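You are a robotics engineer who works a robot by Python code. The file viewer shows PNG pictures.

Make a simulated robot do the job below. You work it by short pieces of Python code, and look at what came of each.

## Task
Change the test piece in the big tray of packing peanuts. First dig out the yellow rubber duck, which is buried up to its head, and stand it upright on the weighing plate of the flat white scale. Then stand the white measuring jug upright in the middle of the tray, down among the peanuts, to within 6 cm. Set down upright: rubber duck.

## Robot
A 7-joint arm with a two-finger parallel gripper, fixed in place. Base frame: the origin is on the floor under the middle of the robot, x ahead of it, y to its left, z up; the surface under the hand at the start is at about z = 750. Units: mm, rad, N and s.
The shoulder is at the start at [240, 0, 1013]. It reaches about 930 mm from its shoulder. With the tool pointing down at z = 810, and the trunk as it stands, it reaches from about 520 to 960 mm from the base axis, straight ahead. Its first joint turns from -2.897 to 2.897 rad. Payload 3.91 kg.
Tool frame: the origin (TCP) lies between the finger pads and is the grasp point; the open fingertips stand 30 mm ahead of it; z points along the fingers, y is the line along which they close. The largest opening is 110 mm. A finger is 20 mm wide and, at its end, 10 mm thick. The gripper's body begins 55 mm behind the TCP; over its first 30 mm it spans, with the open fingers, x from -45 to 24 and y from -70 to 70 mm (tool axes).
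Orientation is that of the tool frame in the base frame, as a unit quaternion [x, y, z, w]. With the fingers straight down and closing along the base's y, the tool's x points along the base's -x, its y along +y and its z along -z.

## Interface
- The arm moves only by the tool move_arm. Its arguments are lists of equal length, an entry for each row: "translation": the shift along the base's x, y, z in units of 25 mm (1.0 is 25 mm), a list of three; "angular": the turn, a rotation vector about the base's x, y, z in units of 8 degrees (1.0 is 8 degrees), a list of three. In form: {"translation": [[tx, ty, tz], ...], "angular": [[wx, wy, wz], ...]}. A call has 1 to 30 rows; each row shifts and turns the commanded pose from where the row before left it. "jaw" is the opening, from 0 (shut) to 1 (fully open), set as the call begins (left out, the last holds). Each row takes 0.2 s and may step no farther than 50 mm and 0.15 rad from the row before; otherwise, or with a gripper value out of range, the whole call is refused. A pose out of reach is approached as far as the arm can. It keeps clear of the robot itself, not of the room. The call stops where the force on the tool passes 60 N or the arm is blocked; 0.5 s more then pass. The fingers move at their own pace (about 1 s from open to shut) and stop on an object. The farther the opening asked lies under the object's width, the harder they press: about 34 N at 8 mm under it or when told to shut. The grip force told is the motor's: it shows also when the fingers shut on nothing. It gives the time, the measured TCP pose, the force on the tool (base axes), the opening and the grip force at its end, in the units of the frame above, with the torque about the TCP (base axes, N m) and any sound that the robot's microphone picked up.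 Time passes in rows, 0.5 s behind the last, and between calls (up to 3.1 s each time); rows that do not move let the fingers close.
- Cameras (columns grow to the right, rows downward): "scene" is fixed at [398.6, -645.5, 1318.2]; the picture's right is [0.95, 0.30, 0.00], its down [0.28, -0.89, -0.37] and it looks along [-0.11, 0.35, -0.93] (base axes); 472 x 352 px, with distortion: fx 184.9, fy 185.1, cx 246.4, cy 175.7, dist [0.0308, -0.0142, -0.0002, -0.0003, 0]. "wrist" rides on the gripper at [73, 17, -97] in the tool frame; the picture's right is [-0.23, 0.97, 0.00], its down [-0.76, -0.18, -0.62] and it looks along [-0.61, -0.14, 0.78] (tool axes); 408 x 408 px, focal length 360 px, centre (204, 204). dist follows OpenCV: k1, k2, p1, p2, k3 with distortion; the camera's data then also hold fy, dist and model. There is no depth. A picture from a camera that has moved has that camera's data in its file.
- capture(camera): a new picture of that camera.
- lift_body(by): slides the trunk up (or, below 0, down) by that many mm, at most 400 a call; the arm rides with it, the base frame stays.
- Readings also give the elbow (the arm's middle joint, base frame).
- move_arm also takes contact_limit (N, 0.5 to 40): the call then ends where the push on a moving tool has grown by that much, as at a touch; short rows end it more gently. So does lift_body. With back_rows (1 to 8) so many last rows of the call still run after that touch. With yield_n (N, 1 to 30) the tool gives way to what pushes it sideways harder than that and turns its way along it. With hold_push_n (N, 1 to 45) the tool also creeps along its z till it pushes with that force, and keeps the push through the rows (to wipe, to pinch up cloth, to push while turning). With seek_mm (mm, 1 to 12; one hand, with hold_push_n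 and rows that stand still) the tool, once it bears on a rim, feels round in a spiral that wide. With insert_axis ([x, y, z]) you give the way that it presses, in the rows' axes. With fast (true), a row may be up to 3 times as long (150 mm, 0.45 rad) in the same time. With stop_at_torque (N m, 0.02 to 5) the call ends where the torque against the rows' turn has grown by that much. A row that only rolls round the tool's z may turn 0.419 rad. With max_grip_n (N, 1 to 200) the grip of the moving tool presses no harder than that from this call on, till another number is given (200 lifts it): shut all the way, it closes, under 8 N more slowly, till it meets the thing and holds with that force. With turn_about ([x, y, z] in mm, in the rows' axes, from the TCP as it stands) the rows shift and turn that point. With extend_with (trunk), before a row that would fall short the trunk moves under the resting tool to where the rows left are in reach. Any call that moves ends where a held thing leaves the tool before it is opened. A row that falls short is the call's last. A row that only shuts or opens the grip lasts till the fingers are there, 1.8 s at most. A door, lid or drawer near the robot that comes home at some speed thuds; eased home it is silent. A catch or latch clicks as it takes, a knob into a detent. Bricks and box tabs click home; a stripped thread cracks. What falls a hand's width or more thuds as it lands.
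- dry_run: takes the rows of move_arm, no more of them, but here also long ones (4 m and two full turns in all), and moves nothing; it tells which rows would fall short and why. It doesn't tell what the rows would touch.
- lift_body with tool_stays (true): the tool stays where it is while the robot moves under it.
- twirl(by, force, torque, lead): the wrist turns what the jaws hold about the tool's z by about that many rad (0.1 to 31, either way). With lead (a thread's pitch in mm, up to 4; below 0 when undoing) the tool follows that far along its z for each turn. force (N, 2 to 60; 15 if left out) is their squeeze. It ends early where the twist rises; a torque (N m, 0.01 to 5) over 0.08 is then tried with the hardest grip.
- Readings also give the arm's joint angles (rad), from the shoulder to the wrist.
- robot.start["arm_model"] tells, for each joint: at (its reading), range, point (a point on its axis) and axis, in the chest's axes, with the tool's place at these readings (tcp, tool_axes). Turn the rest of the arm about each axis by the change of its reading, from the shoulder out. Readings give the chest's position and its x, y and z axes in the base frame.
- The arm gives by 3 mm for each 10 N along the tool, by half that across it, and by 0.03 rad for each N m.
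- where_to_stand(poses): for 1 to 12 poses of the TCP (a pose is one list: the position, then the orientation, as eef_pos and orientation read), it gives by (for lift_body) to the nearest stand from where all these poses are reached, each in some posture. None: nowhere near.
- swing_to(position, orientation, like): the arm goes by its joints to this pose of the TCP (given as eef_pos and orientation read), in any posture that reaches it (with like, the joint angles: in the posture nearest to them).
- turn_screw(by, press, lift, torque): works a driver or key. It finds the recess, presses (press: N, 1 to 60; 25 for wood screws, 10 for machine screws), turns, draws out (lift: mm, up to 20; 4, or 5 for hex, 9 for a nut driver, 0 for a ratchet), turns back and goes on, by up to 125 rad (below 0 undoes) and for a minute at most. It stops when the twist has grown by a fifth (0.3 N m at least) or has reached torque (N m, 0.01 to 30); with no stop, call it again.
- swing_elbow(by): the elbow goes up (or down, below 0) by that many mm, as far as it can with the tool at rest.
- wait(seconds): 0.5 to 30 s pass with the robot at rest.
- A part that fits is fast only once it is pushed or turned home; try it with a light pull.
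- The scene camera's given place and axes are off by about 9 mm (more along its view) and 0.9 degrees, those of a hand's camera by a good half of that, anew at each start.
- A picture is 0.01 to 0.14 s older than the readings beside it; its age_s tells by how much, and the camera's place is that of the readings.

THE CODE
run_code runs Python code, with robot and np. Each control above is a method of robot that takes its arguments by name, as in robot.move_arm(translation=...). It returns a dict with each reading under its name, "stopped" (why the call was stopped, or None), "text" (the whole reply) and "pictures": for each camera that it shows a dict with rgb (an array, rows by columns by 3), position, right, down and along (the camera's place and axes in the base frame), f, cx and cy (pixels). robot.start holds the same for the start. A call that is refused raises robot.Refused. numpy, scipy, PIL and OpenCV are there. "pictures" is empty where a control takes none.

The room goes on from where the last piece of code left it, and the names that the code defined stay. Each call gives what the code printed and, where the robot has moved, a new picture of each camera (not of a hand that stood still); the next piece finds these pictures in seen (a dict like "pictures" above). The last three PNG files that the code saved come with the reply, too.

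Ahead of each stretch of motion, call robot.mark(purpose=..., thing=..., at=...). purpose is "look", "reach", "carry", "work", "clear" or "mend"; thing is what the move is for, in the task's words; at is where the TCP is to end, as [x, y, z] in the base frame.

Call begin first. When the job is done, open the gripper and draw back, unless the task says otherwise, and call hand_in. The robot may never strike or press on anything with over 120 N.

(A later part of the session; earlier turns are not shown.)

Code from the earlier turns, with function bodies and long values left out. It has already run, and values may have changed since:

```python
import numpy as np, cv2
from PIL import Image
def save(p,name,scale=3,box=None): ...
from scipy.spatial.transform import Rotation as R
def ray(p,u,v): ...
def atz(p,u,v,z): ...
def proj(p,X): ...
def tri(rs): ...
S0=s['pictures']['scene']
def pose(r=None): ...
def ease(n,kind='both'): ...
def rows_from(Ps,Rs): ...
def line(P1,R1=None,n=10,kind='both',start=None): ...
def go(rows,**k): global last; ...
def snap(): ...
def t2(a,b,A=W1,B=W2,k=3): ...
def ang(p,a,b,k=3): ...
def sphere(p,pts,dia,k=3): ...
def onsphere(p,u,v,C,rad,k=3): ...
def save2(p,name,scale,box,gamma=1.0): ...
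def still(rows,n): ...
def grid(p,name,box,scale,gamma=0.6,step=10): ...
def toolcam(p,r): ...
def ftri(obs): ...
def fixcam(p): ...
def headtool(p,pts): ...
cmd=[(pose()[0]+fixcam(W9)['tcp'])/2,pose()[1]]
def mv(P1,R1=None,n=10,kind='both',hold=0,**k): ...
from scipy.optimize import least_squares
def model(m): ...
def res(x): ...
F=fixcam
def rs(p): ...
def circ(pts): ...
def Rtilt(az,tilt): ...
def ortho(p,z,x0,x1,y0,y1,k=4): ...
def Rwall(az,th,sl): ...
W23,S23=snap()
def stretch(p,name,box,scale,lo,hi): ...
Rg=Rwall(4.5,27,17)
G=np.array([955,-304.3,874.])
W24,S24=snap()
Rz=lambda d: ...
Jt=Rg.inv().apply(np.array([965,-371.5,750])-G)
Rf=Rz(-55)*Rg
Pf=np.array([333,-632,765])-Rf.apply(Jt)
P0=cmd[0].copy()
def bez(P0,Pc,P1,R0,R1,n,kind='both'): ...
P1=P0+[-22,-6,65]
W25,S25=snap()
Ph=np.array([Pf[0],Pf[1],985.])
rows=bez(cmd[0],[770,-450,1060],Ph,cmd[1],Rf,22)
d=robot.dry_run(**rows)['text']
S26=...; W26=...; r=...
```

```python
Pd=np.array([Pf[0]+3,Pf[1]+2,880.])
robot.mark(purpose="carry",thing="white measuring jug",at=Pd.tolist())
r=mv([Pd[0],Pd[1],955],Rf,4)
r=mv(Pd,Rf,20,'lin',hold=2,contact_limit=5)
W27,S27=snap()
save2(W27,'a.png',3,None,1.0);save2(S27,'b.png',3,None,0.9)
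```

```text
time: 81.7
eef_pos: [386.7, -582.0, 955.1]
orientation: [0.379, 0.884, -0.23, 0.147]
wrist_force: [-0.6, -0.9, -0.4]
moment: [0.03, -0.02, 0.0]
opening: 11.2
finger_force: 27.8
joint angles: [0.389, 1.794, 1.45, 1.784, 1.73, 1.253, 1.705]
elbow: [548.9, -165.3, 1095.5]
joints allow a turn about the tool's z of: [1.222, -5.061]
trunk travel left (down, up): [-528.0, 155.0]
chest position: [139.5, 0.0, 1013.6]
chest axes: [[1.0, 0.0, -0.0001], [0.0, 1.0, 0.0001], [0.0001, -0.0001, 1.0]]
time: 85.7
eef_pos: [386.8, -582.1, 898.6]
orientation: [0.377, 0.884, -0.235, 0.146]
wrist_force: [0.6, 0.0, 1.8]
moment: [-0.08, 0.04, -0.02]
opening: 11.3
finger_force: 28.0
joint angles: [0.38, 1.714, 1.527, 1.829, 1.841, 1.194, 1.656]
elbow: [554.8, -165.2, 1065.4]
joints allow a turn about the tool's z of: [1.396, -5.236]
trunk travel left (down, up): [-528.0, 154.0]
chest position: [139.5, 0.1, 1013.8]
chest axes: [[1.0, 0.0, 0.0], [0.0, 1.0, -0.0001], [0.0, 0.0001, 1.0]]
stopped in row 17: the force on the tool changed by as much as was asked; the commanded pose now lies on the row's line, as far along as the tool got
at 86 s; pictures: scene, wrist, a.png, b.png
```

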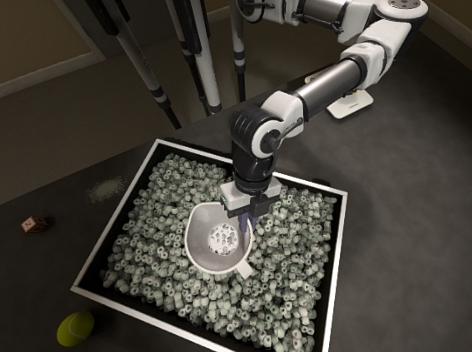

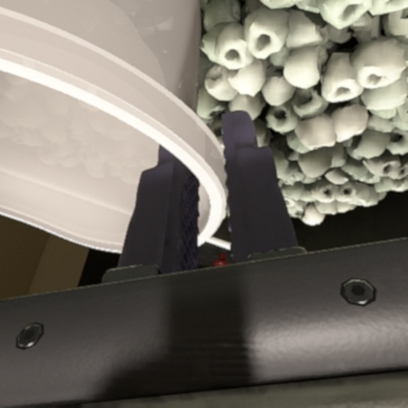

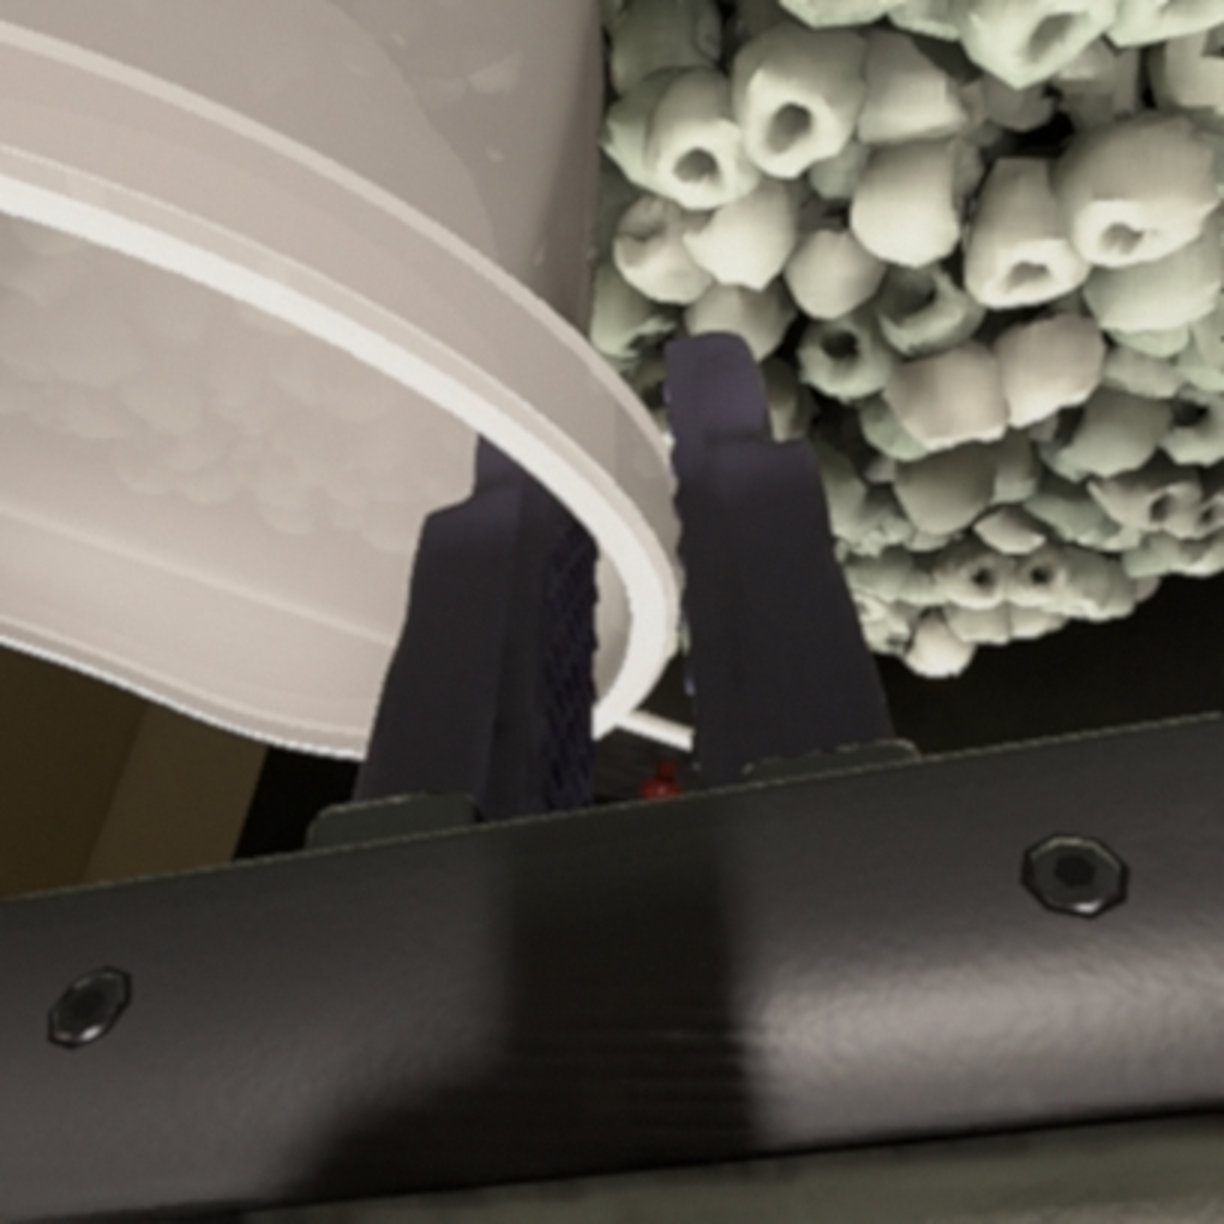

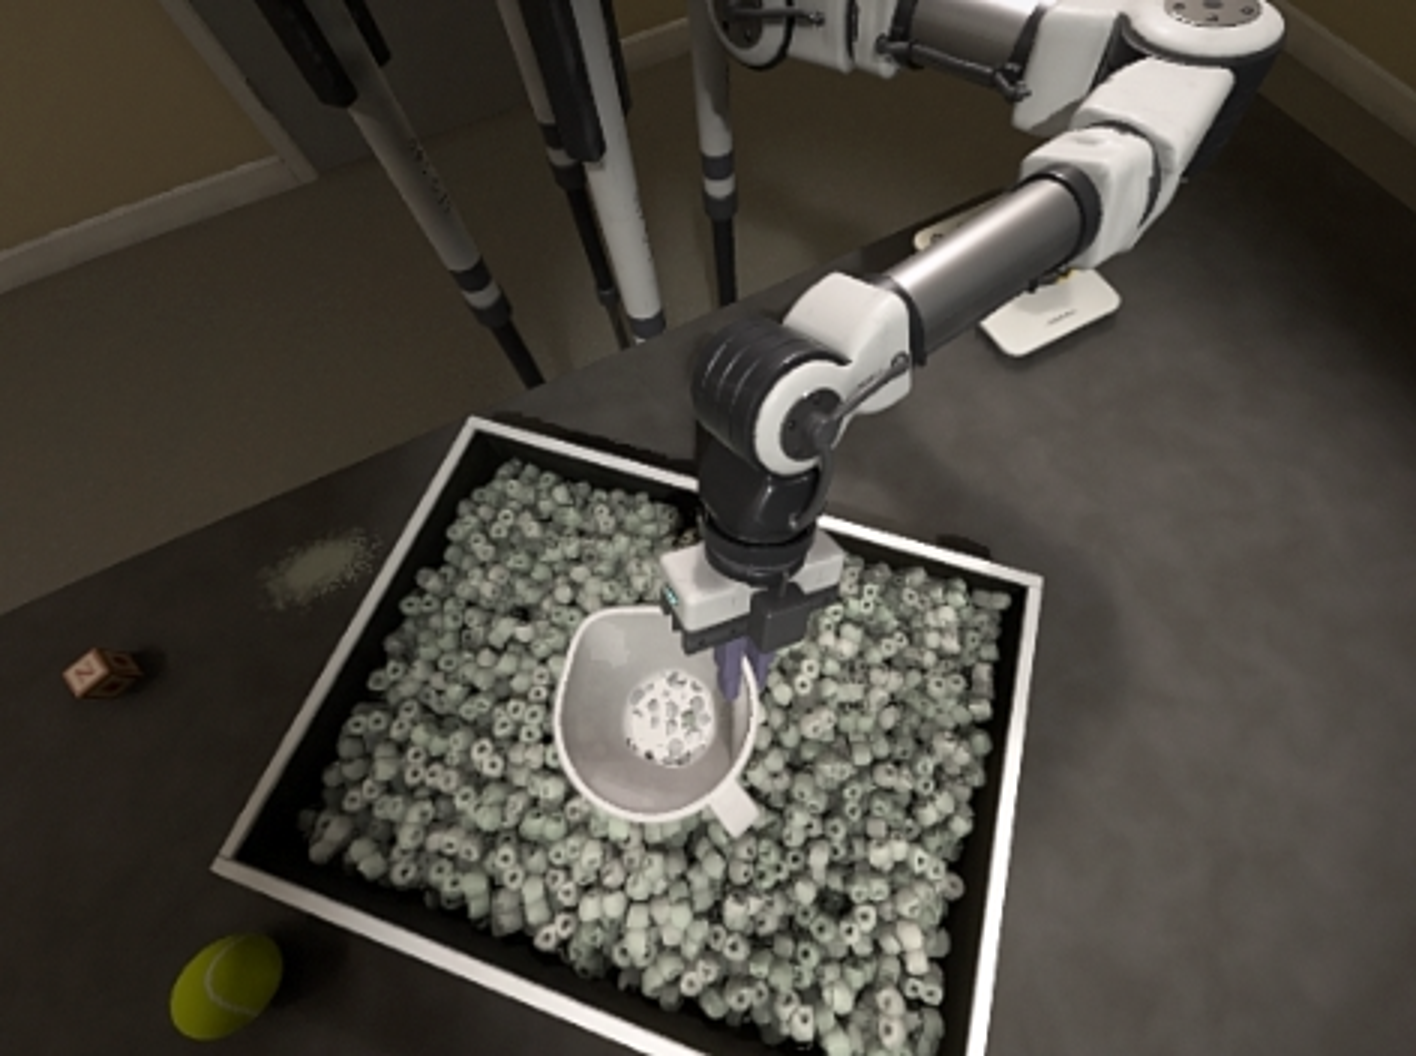

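```python
P0=cmd[0].copy();Pout=P0-Rf.apply([0,0,95])+[10,10,15]
robot.mark(purpose="clear",thing="white measuring jug",at=Pout.tolist())
rows=bez(P0,P0-Rf.apply([0,0,55]),Pout,cmd[1],Rf,9)
rows=dict(translation=[[0,0,0]]*4+rows['translation'],angular=[[0,0,0]]*4+rows['angular'])
r=go(rows,jaw=0.42);cmd[:]=[Pout,Rf] if not r['stopped'] else pose(r)
W28,S28=snap()
save2(W28,'a.png',3,None,1.0);save2(S28,'b.png',3,None,0.9);grid(S28,'c.png',(175,190,265,290),11,1.0,10)
```

```text
time: 89.9
eef_pos: [387.4, -521.8, 996.2]
orientation: [0.38, 0.885, -0.226, 0.148]
wrist_force: [-0.2, -0.5, 0.3]
moment: [-0.01, 0.02, 0.02]
opening: 46.6
finger_force: 0.0
joint angles: [0.248, 1.847, 1.335, 1.943, 1.639, 1.323, 1.679]
elbow: [564.0, -117.1, 1121.1]
joints allow a turn about the tool's z of: [1.222, -4.712]
trunk travel left (down, up): [-528.0, 154.0]
chest position: [139.5, 0.1, 1013.9]
chest axes: [[1.0, 0.0, 0.0], [0.0, 1.0, -0.0001], [0.0, 0.0001, 1.0]]
at 90 s; pictures: scene, wrist, a.png, b.png, c.png
```

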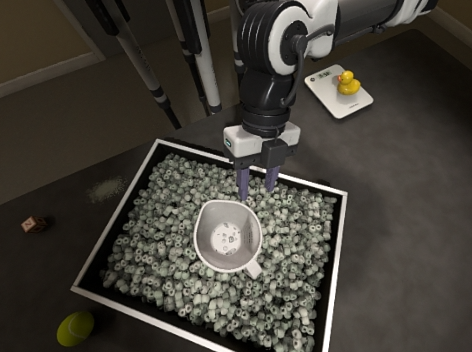

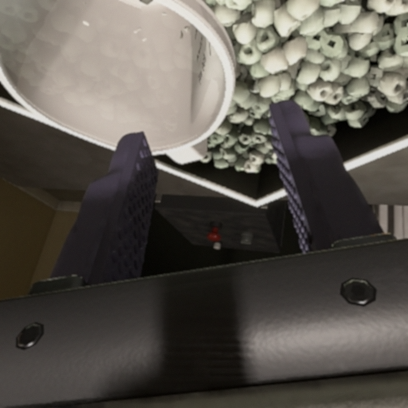

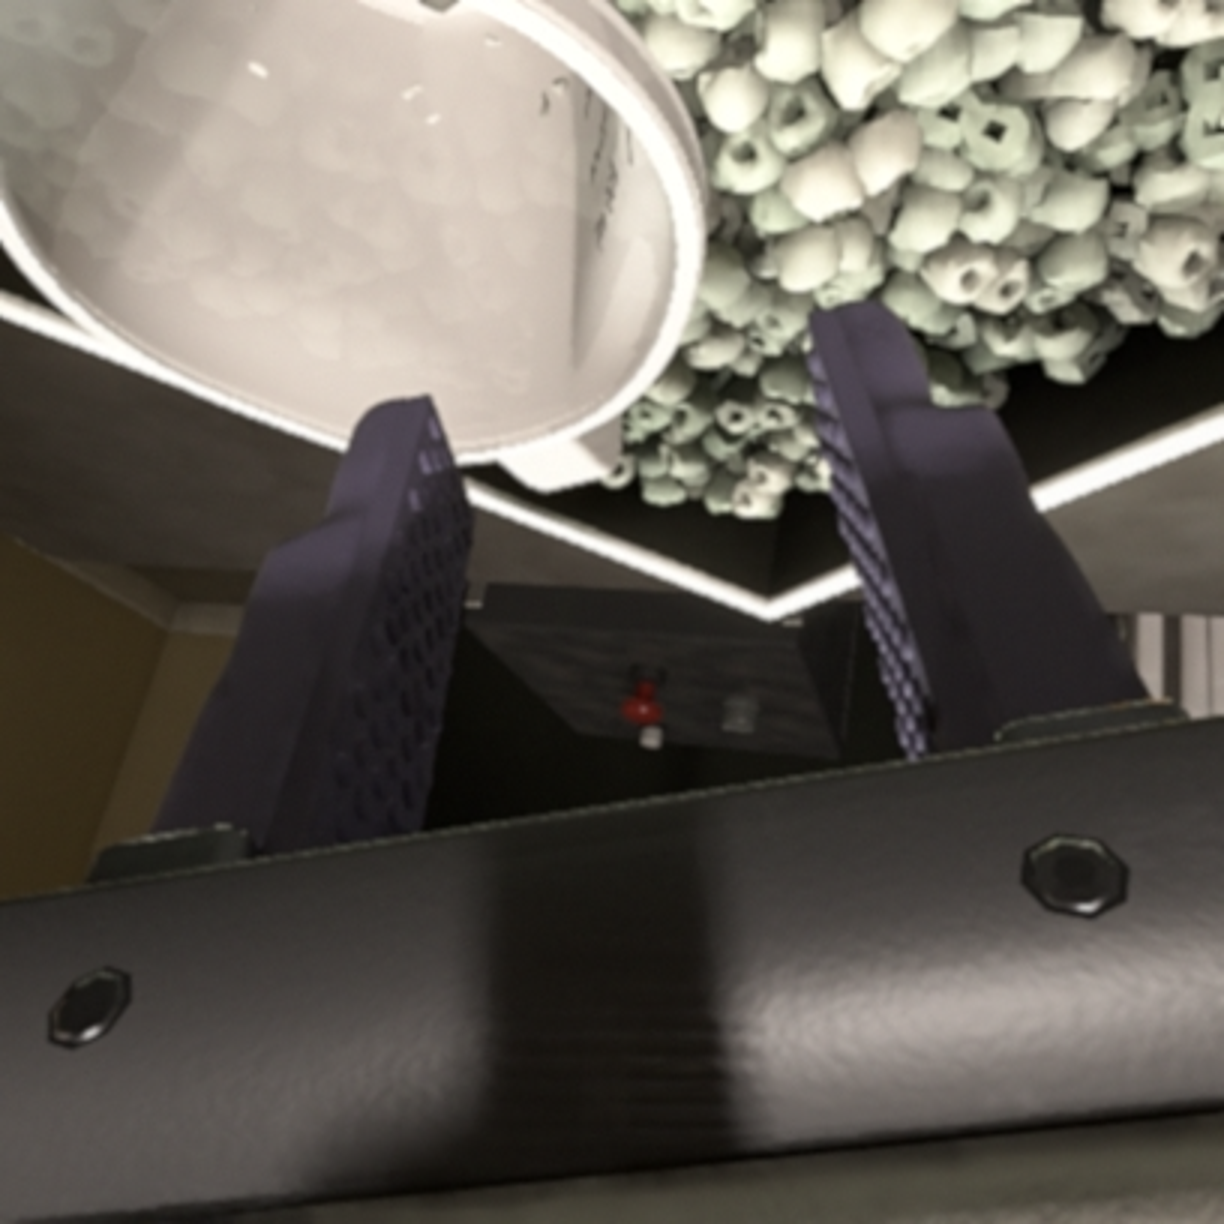

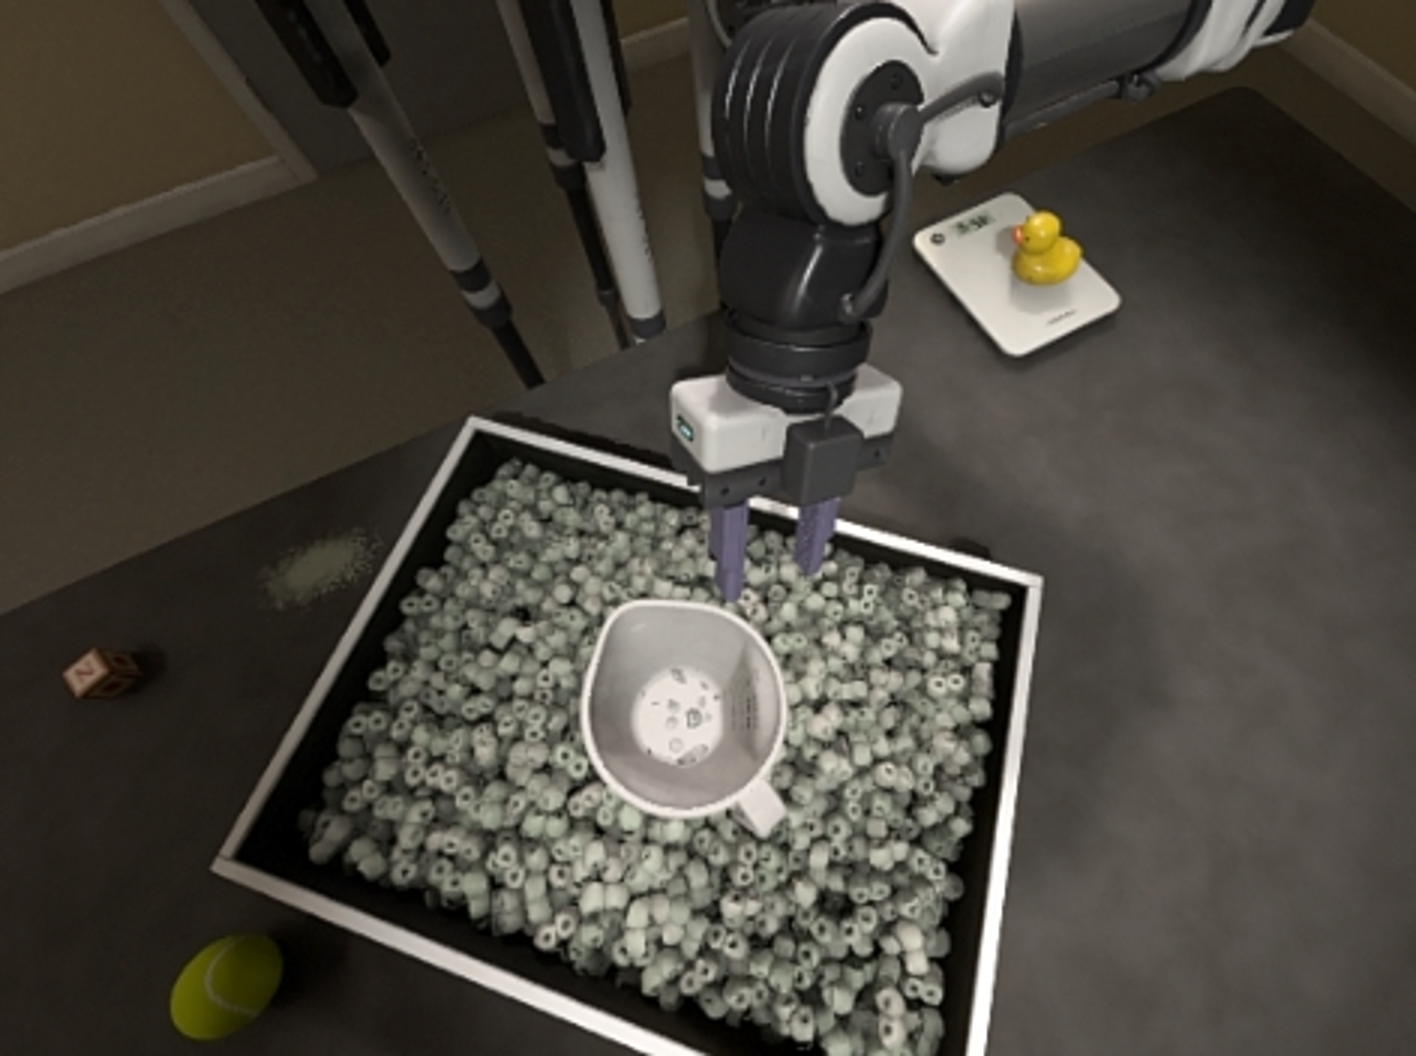

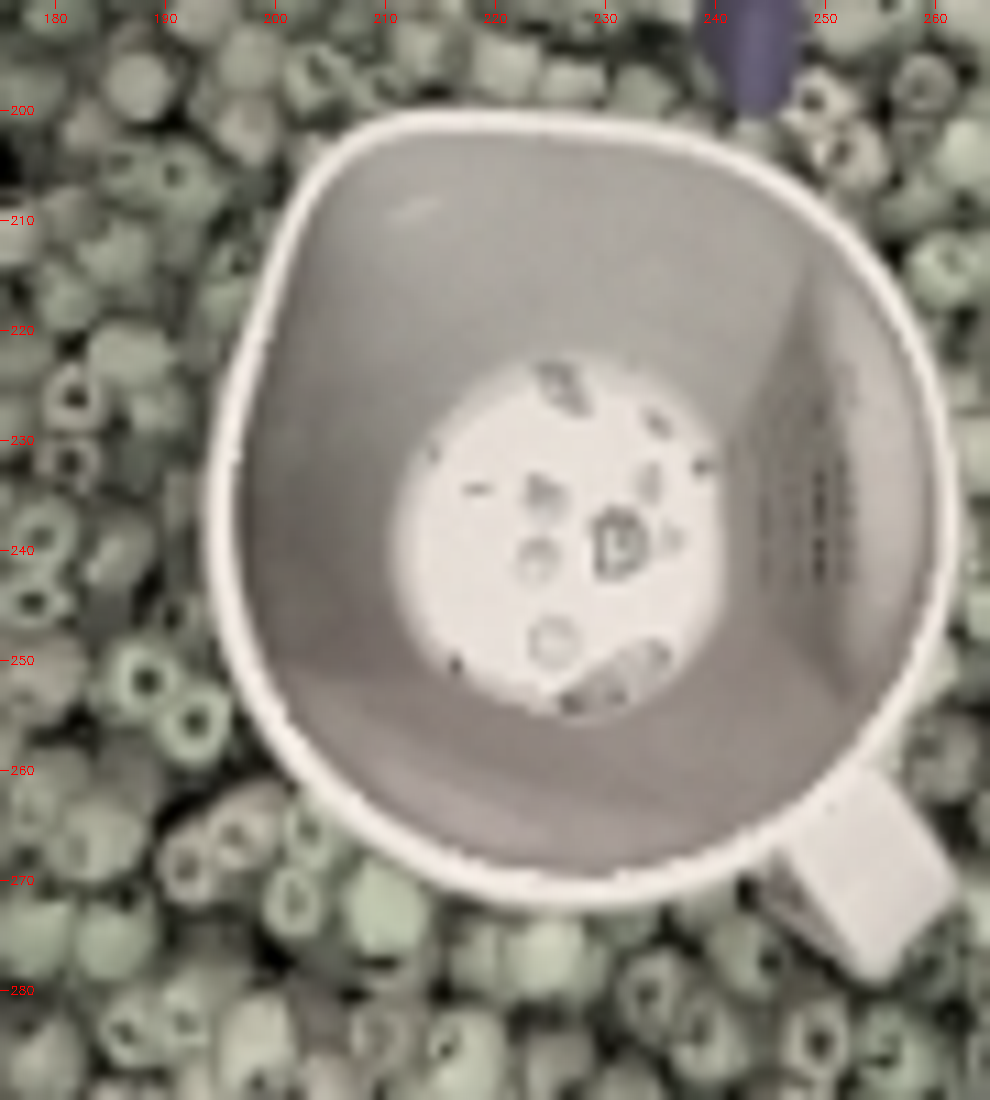

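```python
def jugfit(S,bpts,rpts):
    out=[]
    for pts,rad in ((bpts,38.7),(rpts,71.0)):
        f=lambda z:circ(np.array([atz(S,u,v,z)[:2] for u,v in pts]))
        zs=np.arange(740,960,1.);z=zs[np.argmin([abs(f(z)[1]-rad) for z in zs])]
        out.append((f,z))
    zr=out[1][1];cr=out[1][0](zr)[0];cb=out[0][0](zr-124)[0]
    print('rim',cr,zr,'bottom',cb,out[0][1],'lean deg',np.degrees(np.arctan((cr-cb)/124)))
    return cr,cb,zr
c=lambda L:[(175+u/11,190+v/11) for u,v in L]
jugfit(S28,c([(390,545),(430,420),(570,355),(690,415),(735,540),(700,660),(575,722),(440,665)]),c([(204,530),(228,690),(350,850),(570,910),(720,875),(905,715),(962,530),(925,330)]))
c3=lambda L:[(u/3,v/3) for u,v in L]
jugfit(S27,c3([(624,720),(637,684),(668,671),(702,686),(714,720),(700,754),(670,766),(637,753)]),c3([(554,715),(565,765),(600,808),(650,823),(697,811),(742,770),(760,712)]))
r=robot.wait(seconds=2)
W29,S29=snap();grid(S29,'c.png',(175,190,265,290),11,1.0,10)
```

```text
rim [ 353.7 -629.7] 919.0 bottom [ 339.8 -624.8] 837.0 lean deg [ 6.4 -2.3]
rim [ 336.8 -637.4] 913.0 bottom [ 317.9 -634.9] 814.0 lean deg [ 8.7 -1.1]
at 92 s; pictures: scene, wrist, c.png
```

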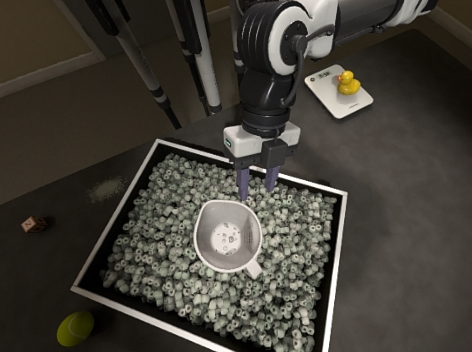

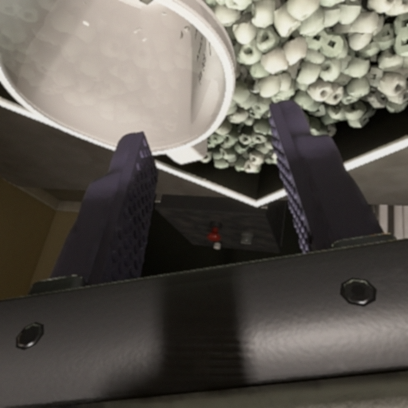

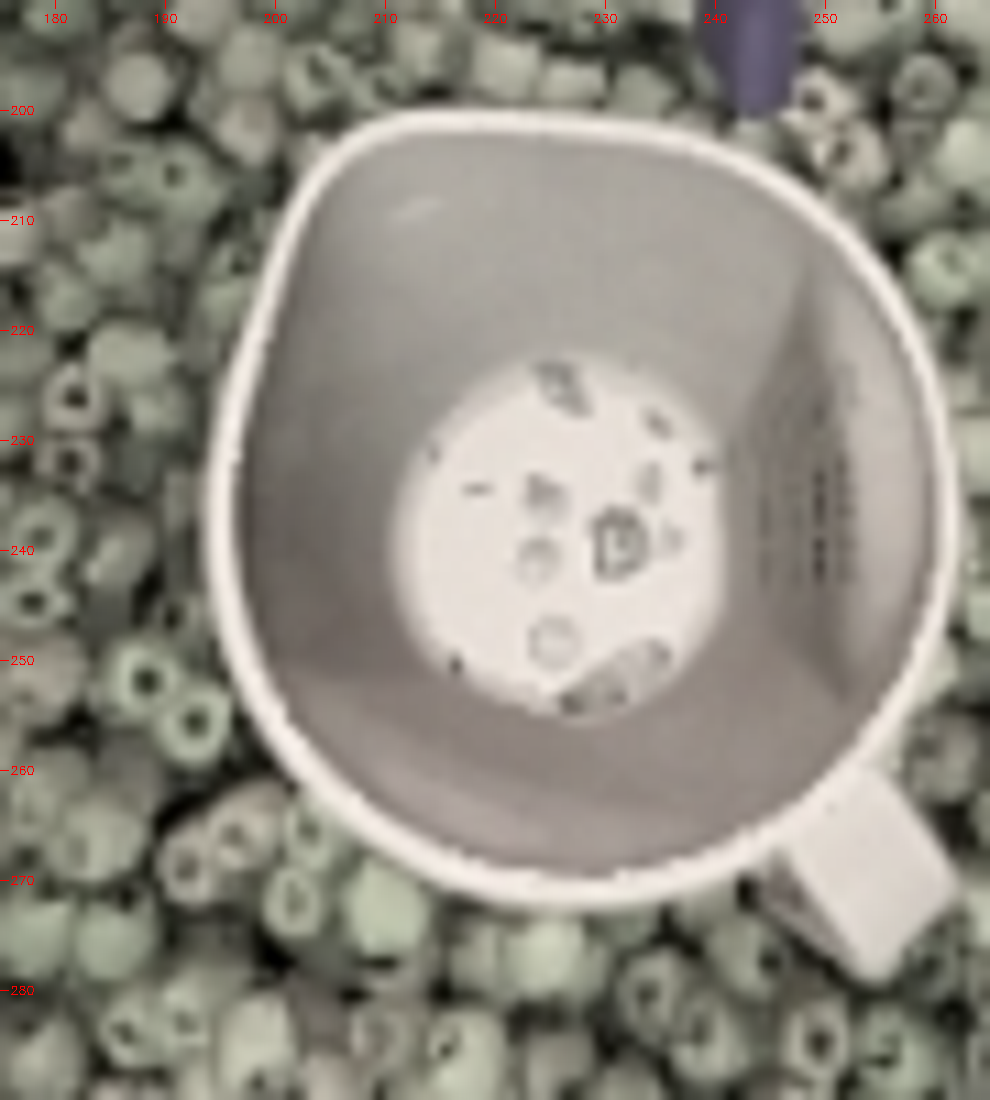

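```python
def cz(S,pts,z): return circ(np.array([atz(S,u,v,z)[:2] for u,v in pts]))
def jugfit(S,bpts,rpts,dz=0):
    zs=np.arange(840,1020,1.);zr=zs[np.argmin([abs(cz(S,rpts,z)[1]-71) for z in zs])]+dz
    cr=cz(S,rpts,zr)[0];cb=cz(S,bpts,zr-124)[0]
    print('rim',cr,zr,'bottom',cb,'lean deg',np.degrees(np.arctan((cr-cb)/124)))
    return cr,cb,zr
b28=c([(390,545),(430,420),(570,355),(690,415),(735,540),(700,660),(575,722),(440,665)]);r28=c([(204,530),(228,690),(350,850),(570,910),(720,875),(905,715),(962,530),(925,330)])
jugfit(S28,b28,r28,-10)
jugfit(S27,c3([(624,720),(637,684),(668,671),(702,686),(714,720),(700,754),(670,766),(637,753)]),c3([(554,715),(565,765),(600,808),(650,823),(697,811),(742,770),(760,712)]),-10)
# rim circle in 3D from both cameras
w28=[(668,235),(655,330),(610,400),(540,436),(330,432),(200,382),(110,325),(40,250),(640,150),(580,72)]
inner28=c([(232,530),(255,680),(368,828),(570,882),(712,850),(880,700),(935,530),(900,340)])
def rr_(p,Sx,Wx,ws,ss):
    C=p[:3];n=np.array([np.tan(p[3]),np.tan(p[4]),1]);n/=np.linalg.norm(n);o=[]
    for cam,pts,off in ((F(Wx),[(u/3,v/3) for u,v in ws],np.zeros(3)),(Sx,ss,np.array([3,8,0]))):
        for u,v in pts:
            a,d=ray(cam,u,v);a=a+off;X=a+d*((C-a)@n)/(d@n);o.append(np.linalg.norm(X-C)-65.5)
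    return o
so=least_squares(rr_,[355,-625,905,0,0],args=(S28,W28,w28,inner28));print(so.x[:3],np.degrees(so.x[3:]),so.fun)
```

```text
rim [ 352.6 -629.3] 909.0 bottom [ 338.3 -636.6] lean deg [6.6 3.4]
rim [ 335.3 -637.2] 903.0 bottom [ 329.4 -640.6] lean deg [2.7 1.5]
[ 358.  -622.7  903.2] [3.2 7. ] [ 0.6 -0.4  1.5  1.6 -1.7 -1.4  0.7  1.7  1.6  2.2  2.9  3.5  3.   0.3
 -0.2  0.1  1.3  2.9]
at 92 s; pictures: none, as the robot has not moved
```

```python
Rl=R.from_rotvec(np.radians([-4.3,6.2,0]))
R2=Rl*Rf;G2=np.array([405.5,-576,892.])
im=np.array(Image.fromarray(np.asarray(W29['rgb']).astype(np.uint8)).resize((1224,1224),Image.BICUBIC))
Cr=G2+R2.apply(Rg.inv().apply(np.array([968,-371,877])-G));print(Cr)
for rad in (64.7,70.5):
    for a in np.radians(np.arange(-140,110,10)):
        u,v=proj(F(W29),Cr+Rl.apply([rad*np.cos(a),rad*np.sin(a),0]))[0]*3;cv2.circle(im,(int(u),int(v)),3,(255,0,0),-1)
u,v=proj(F(W29),G2)[0]*3;cv2.circle(im,(int(u),int(v)),6,(0,0,255),-1)
Image.fromarray(im).save('a.png')
```

```text
[ 359.1 -624.4  903.7]
at 92 s; pictures: a.png
```

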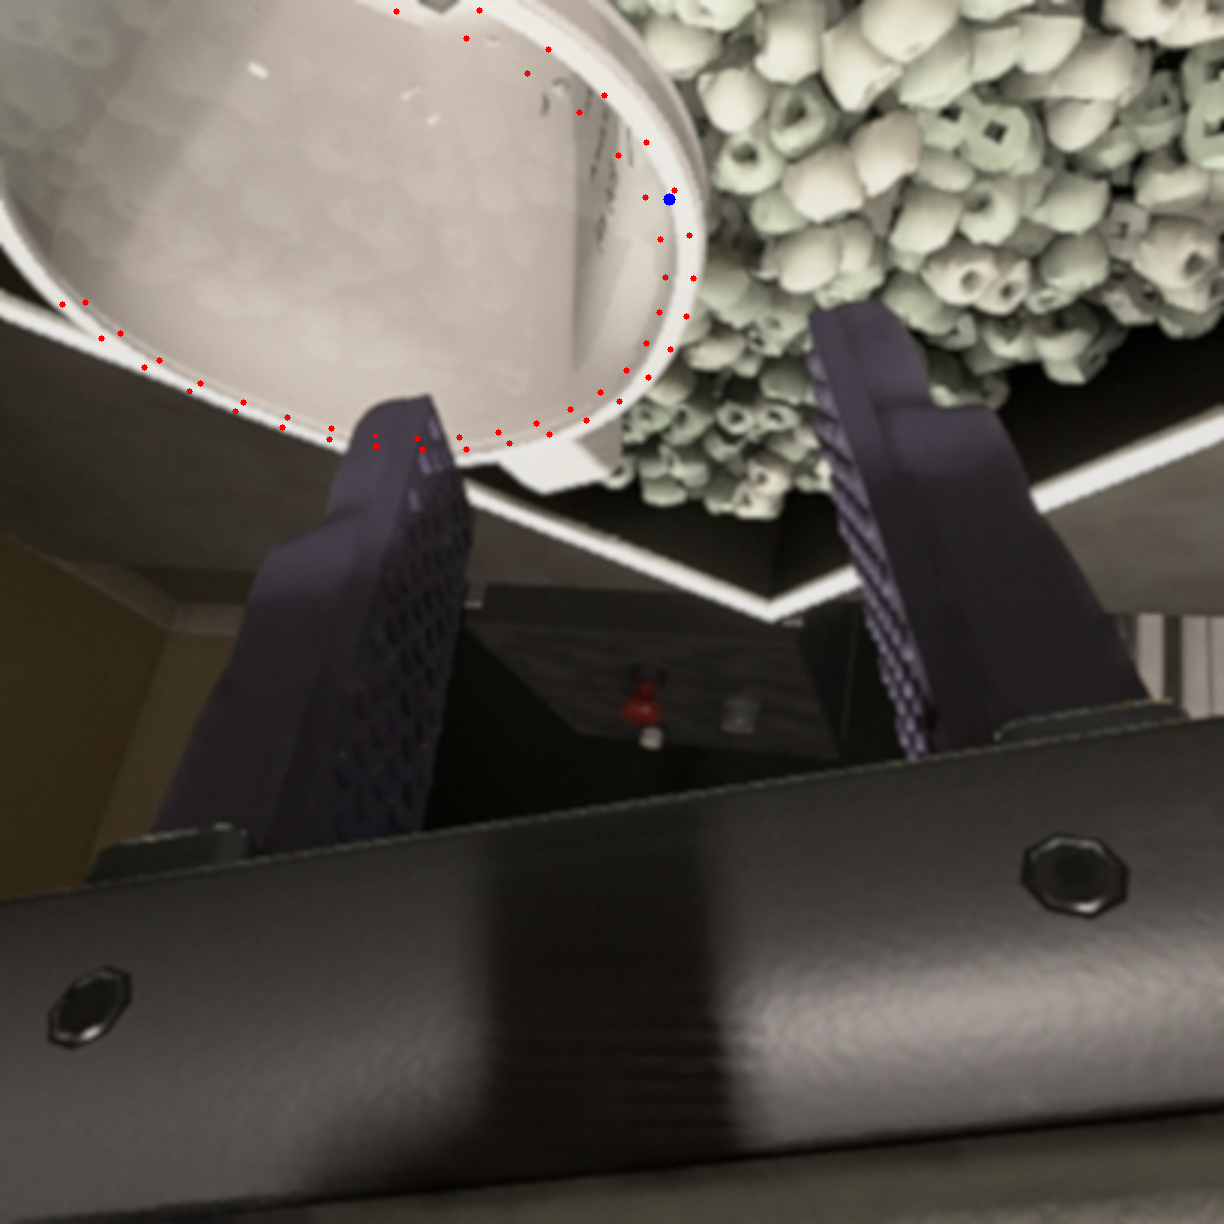

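```python
G2=np.array([407.5,-574,892.])
robot.mark(purpose="mend",thing="white measuring jug",at=G2.tolist())
r=mv(G2-R2.apply([0,0,42]),R2,6,jaw=0.32)
r=mv(G2,R2,9,'lin',contact_limit=3)
W30,S30=snap()
save2(W30,'a.png',3,None,1.0);grid(S30,'c.png',(175,190,275,290),10,1.0,10)
```

```text
time: 94.0
eef_pos: [406.6, -548.3, 926.0]
orientation: [0.36, 0.883, -0.278, 0.114]
wrist_force: [0.9, -1.0, -0.7]
moment: [0.03, 0.0, 0.03]
opening: 35.7
finger_force: 0.0
joint angles: [0.232, 1.682, 1.436, 1.923, 1.78, 1.157, 1.686]
elbow: [578.7, -116.7, 1057.5]
joints allow a turn about the tool's z of: [1.222, -5.236]
trunk travel left (down, up): [-528.0, 154.0]
chest position: [139.8, 0.0, 1014.1]
chest axes: [[1.0, 0.0, 0.0], [0.0, 1.0, 0.0], [0.0, 0.0, 1.0]]
time: 96.3
eef_pos: [405.8, -573.9, 893.1]
orientation: [0.361, 0.883, -0.278, 0.114]
wrist_force: [-0.2, -1.1, 0.0]
moment: [0.0, -0.01, 0.02]
opening: 35.7
finger_force: 0.0
joint angles: [0.286, 1.642, 1.503, 1.861, 1.841, 1.112, 1.689]
elbow: [571.0, -135.7, 1043.1]
joints allow a turn about the tool's z of: [1.396, -5.411]
trunk travel left (down, up): [-528.0, 154.0]
chest position: [139.8, -0.1, 1014.1]
chest axes: [[1.0, 0.0, 0.0], [0.0, 1.0, 0.0001], [0.0, -0.0001, 1.0]]
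at 97 s; pictures: scene, wrist, a.png, c.png
```

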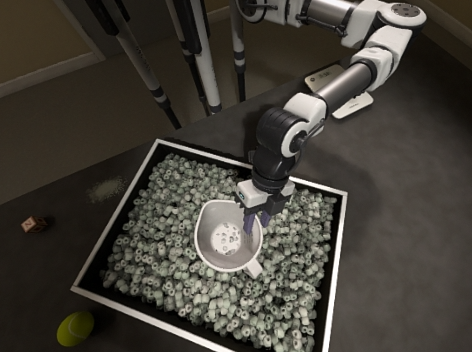

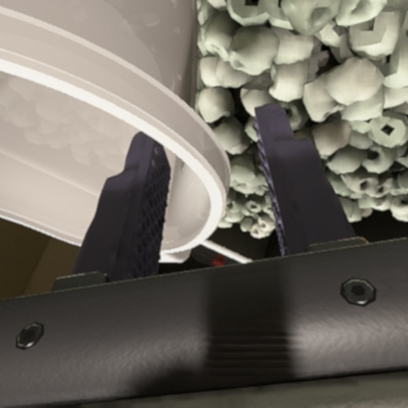

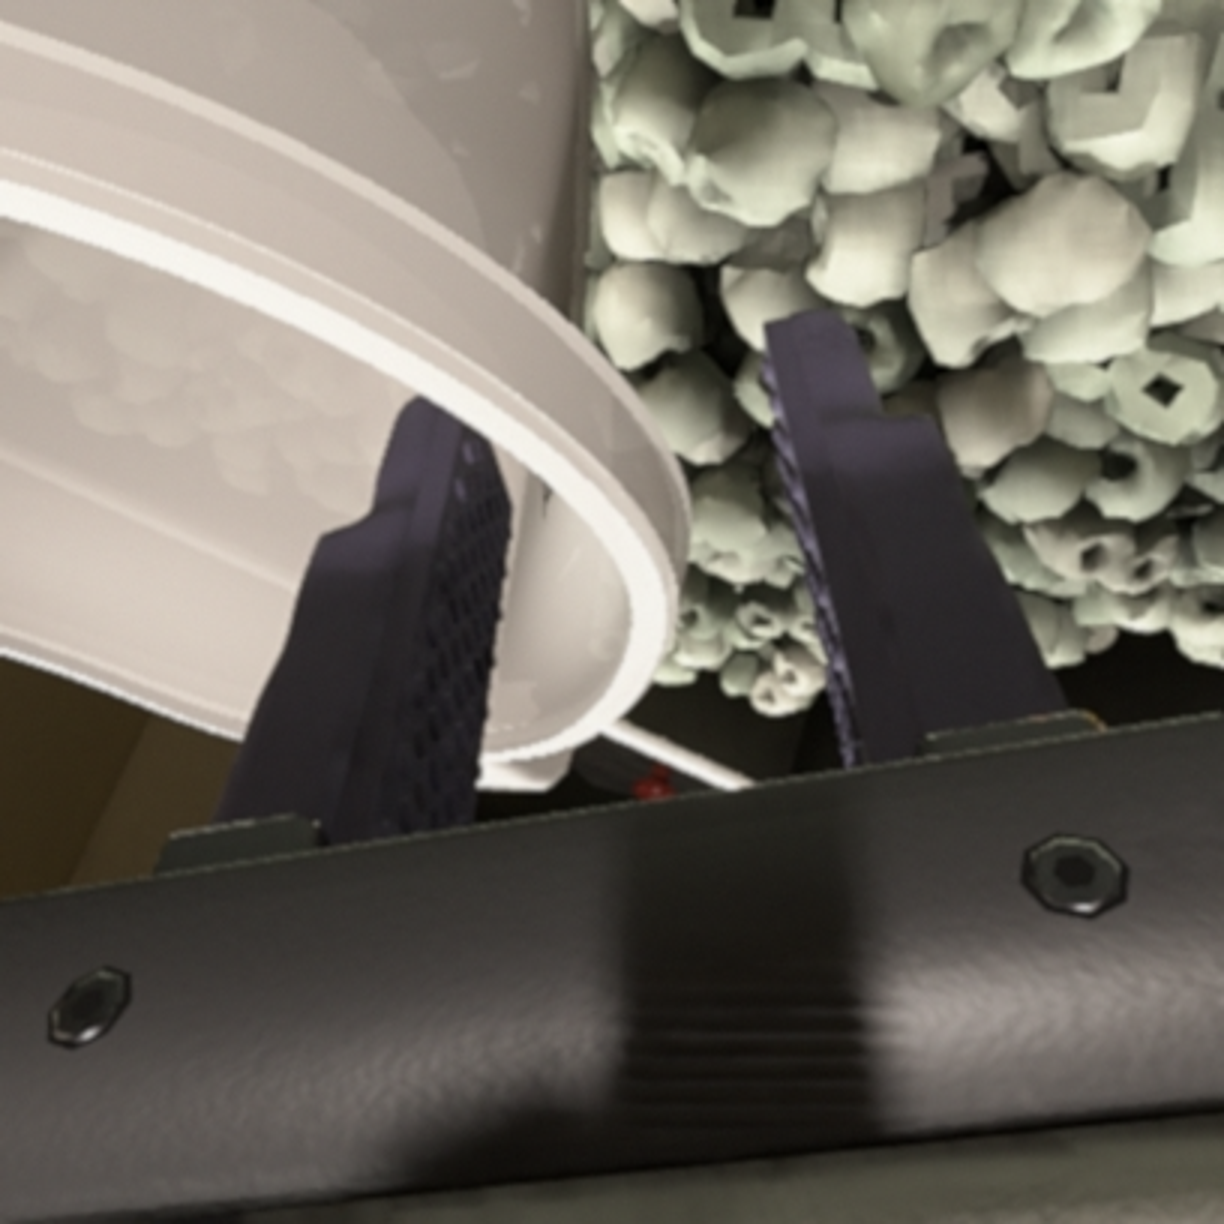

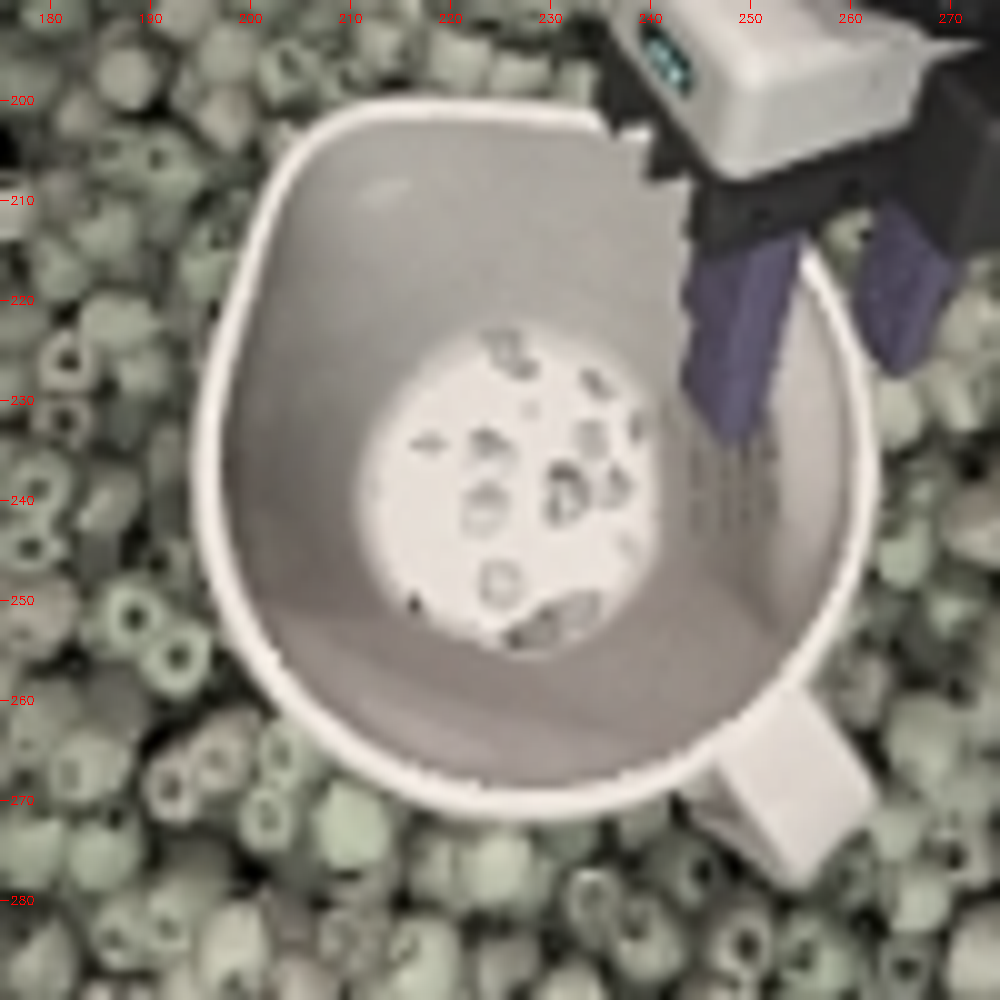

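```python
robot.mark(purpose="mend",thing="white measuring jug",at=G2.tolist())
r=mv(G2,R2,1,'lin',hold=4,jaw=0.0,max_grip_n=34)
if 9<r['opening']<14:
    P1=cmd[0]+62*np.array([np.cos(np.radians(22)),np.sin(np.radians(22)),0])
    robot.mark(purpose="mend",thing="white measuring jug (work it down among the peanuts)",at=(P1+[0,0,-6]).tolist())
    r=mv(P1,R2,14,'lin',hold=2,hold_push_n=3,insert_axis=[0,0,-1])
    W31,S31=snap()
    save2(W31,'a.png',3,None,1.0);save2(S31,'b.png',3,None,0.9);grid(S31,'c.png',(195,185,305,295),9,1.0,10)
```

```text
time: 98.7
eef_pos: [405.7, -573.7, 893.5]
orientation: [0.361, 0.883, -0.279, 0.114]
wrist_force: [-0.4, -0.9, 0.0]
mean force: [0.0, -0.01, 0.06]
moment: [-0.01, 0.0, 0.02]
opening: 11.4
finger_force: 34.2
joint angles: [0.286, 1.642, 1.503, 1.861, 1.841, 1.112, 1.688]
elbow: [571.0, -135.7, 1043.1]
joints allow a turn about the tool's z of: [1.396, -5.411]
trunk travel left (down, up): [-528.0, 154.0]
chest position: [139.8, 0.0, 1014.1]
chest axes: [[1.0, 0.0, 0.0], [0.0, 1.0, 0.0], [0.0, 0.0, 1.0]]
time: 102.5
eef_pos: [464.0, -549.6, 882.8]
orientation: [0.359, 0.883, -0.28, 0.113]
wrist_force: [-1.2, 0.0, 1.1]
mean force: [-0.09, -0.14, 0.66]
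moment: [-0.08, 0.13, 0.0]
opening: 11.3
finger_force: 33.9
joint angles: [0.161, 1.614, 1.508, 1.857, 1.799, 1.07, 1.827]
elbow: [590.8, -93.7, 1029.4]
joints allow a turn about the tool's z of: [1.222, -5.585]
trunk travel left (down, up): [-528.0, 154.0]
chest position: [139.7, 0.0, 1014.1]
chest axes: [[1.0, 0.0, 0.0001], [0.0, 1.0, -0.0001], [-0.0001, 0.0001, 1.0]]
at 103 s; pictures: scene, wrist, a.png, b.png, c.png
```

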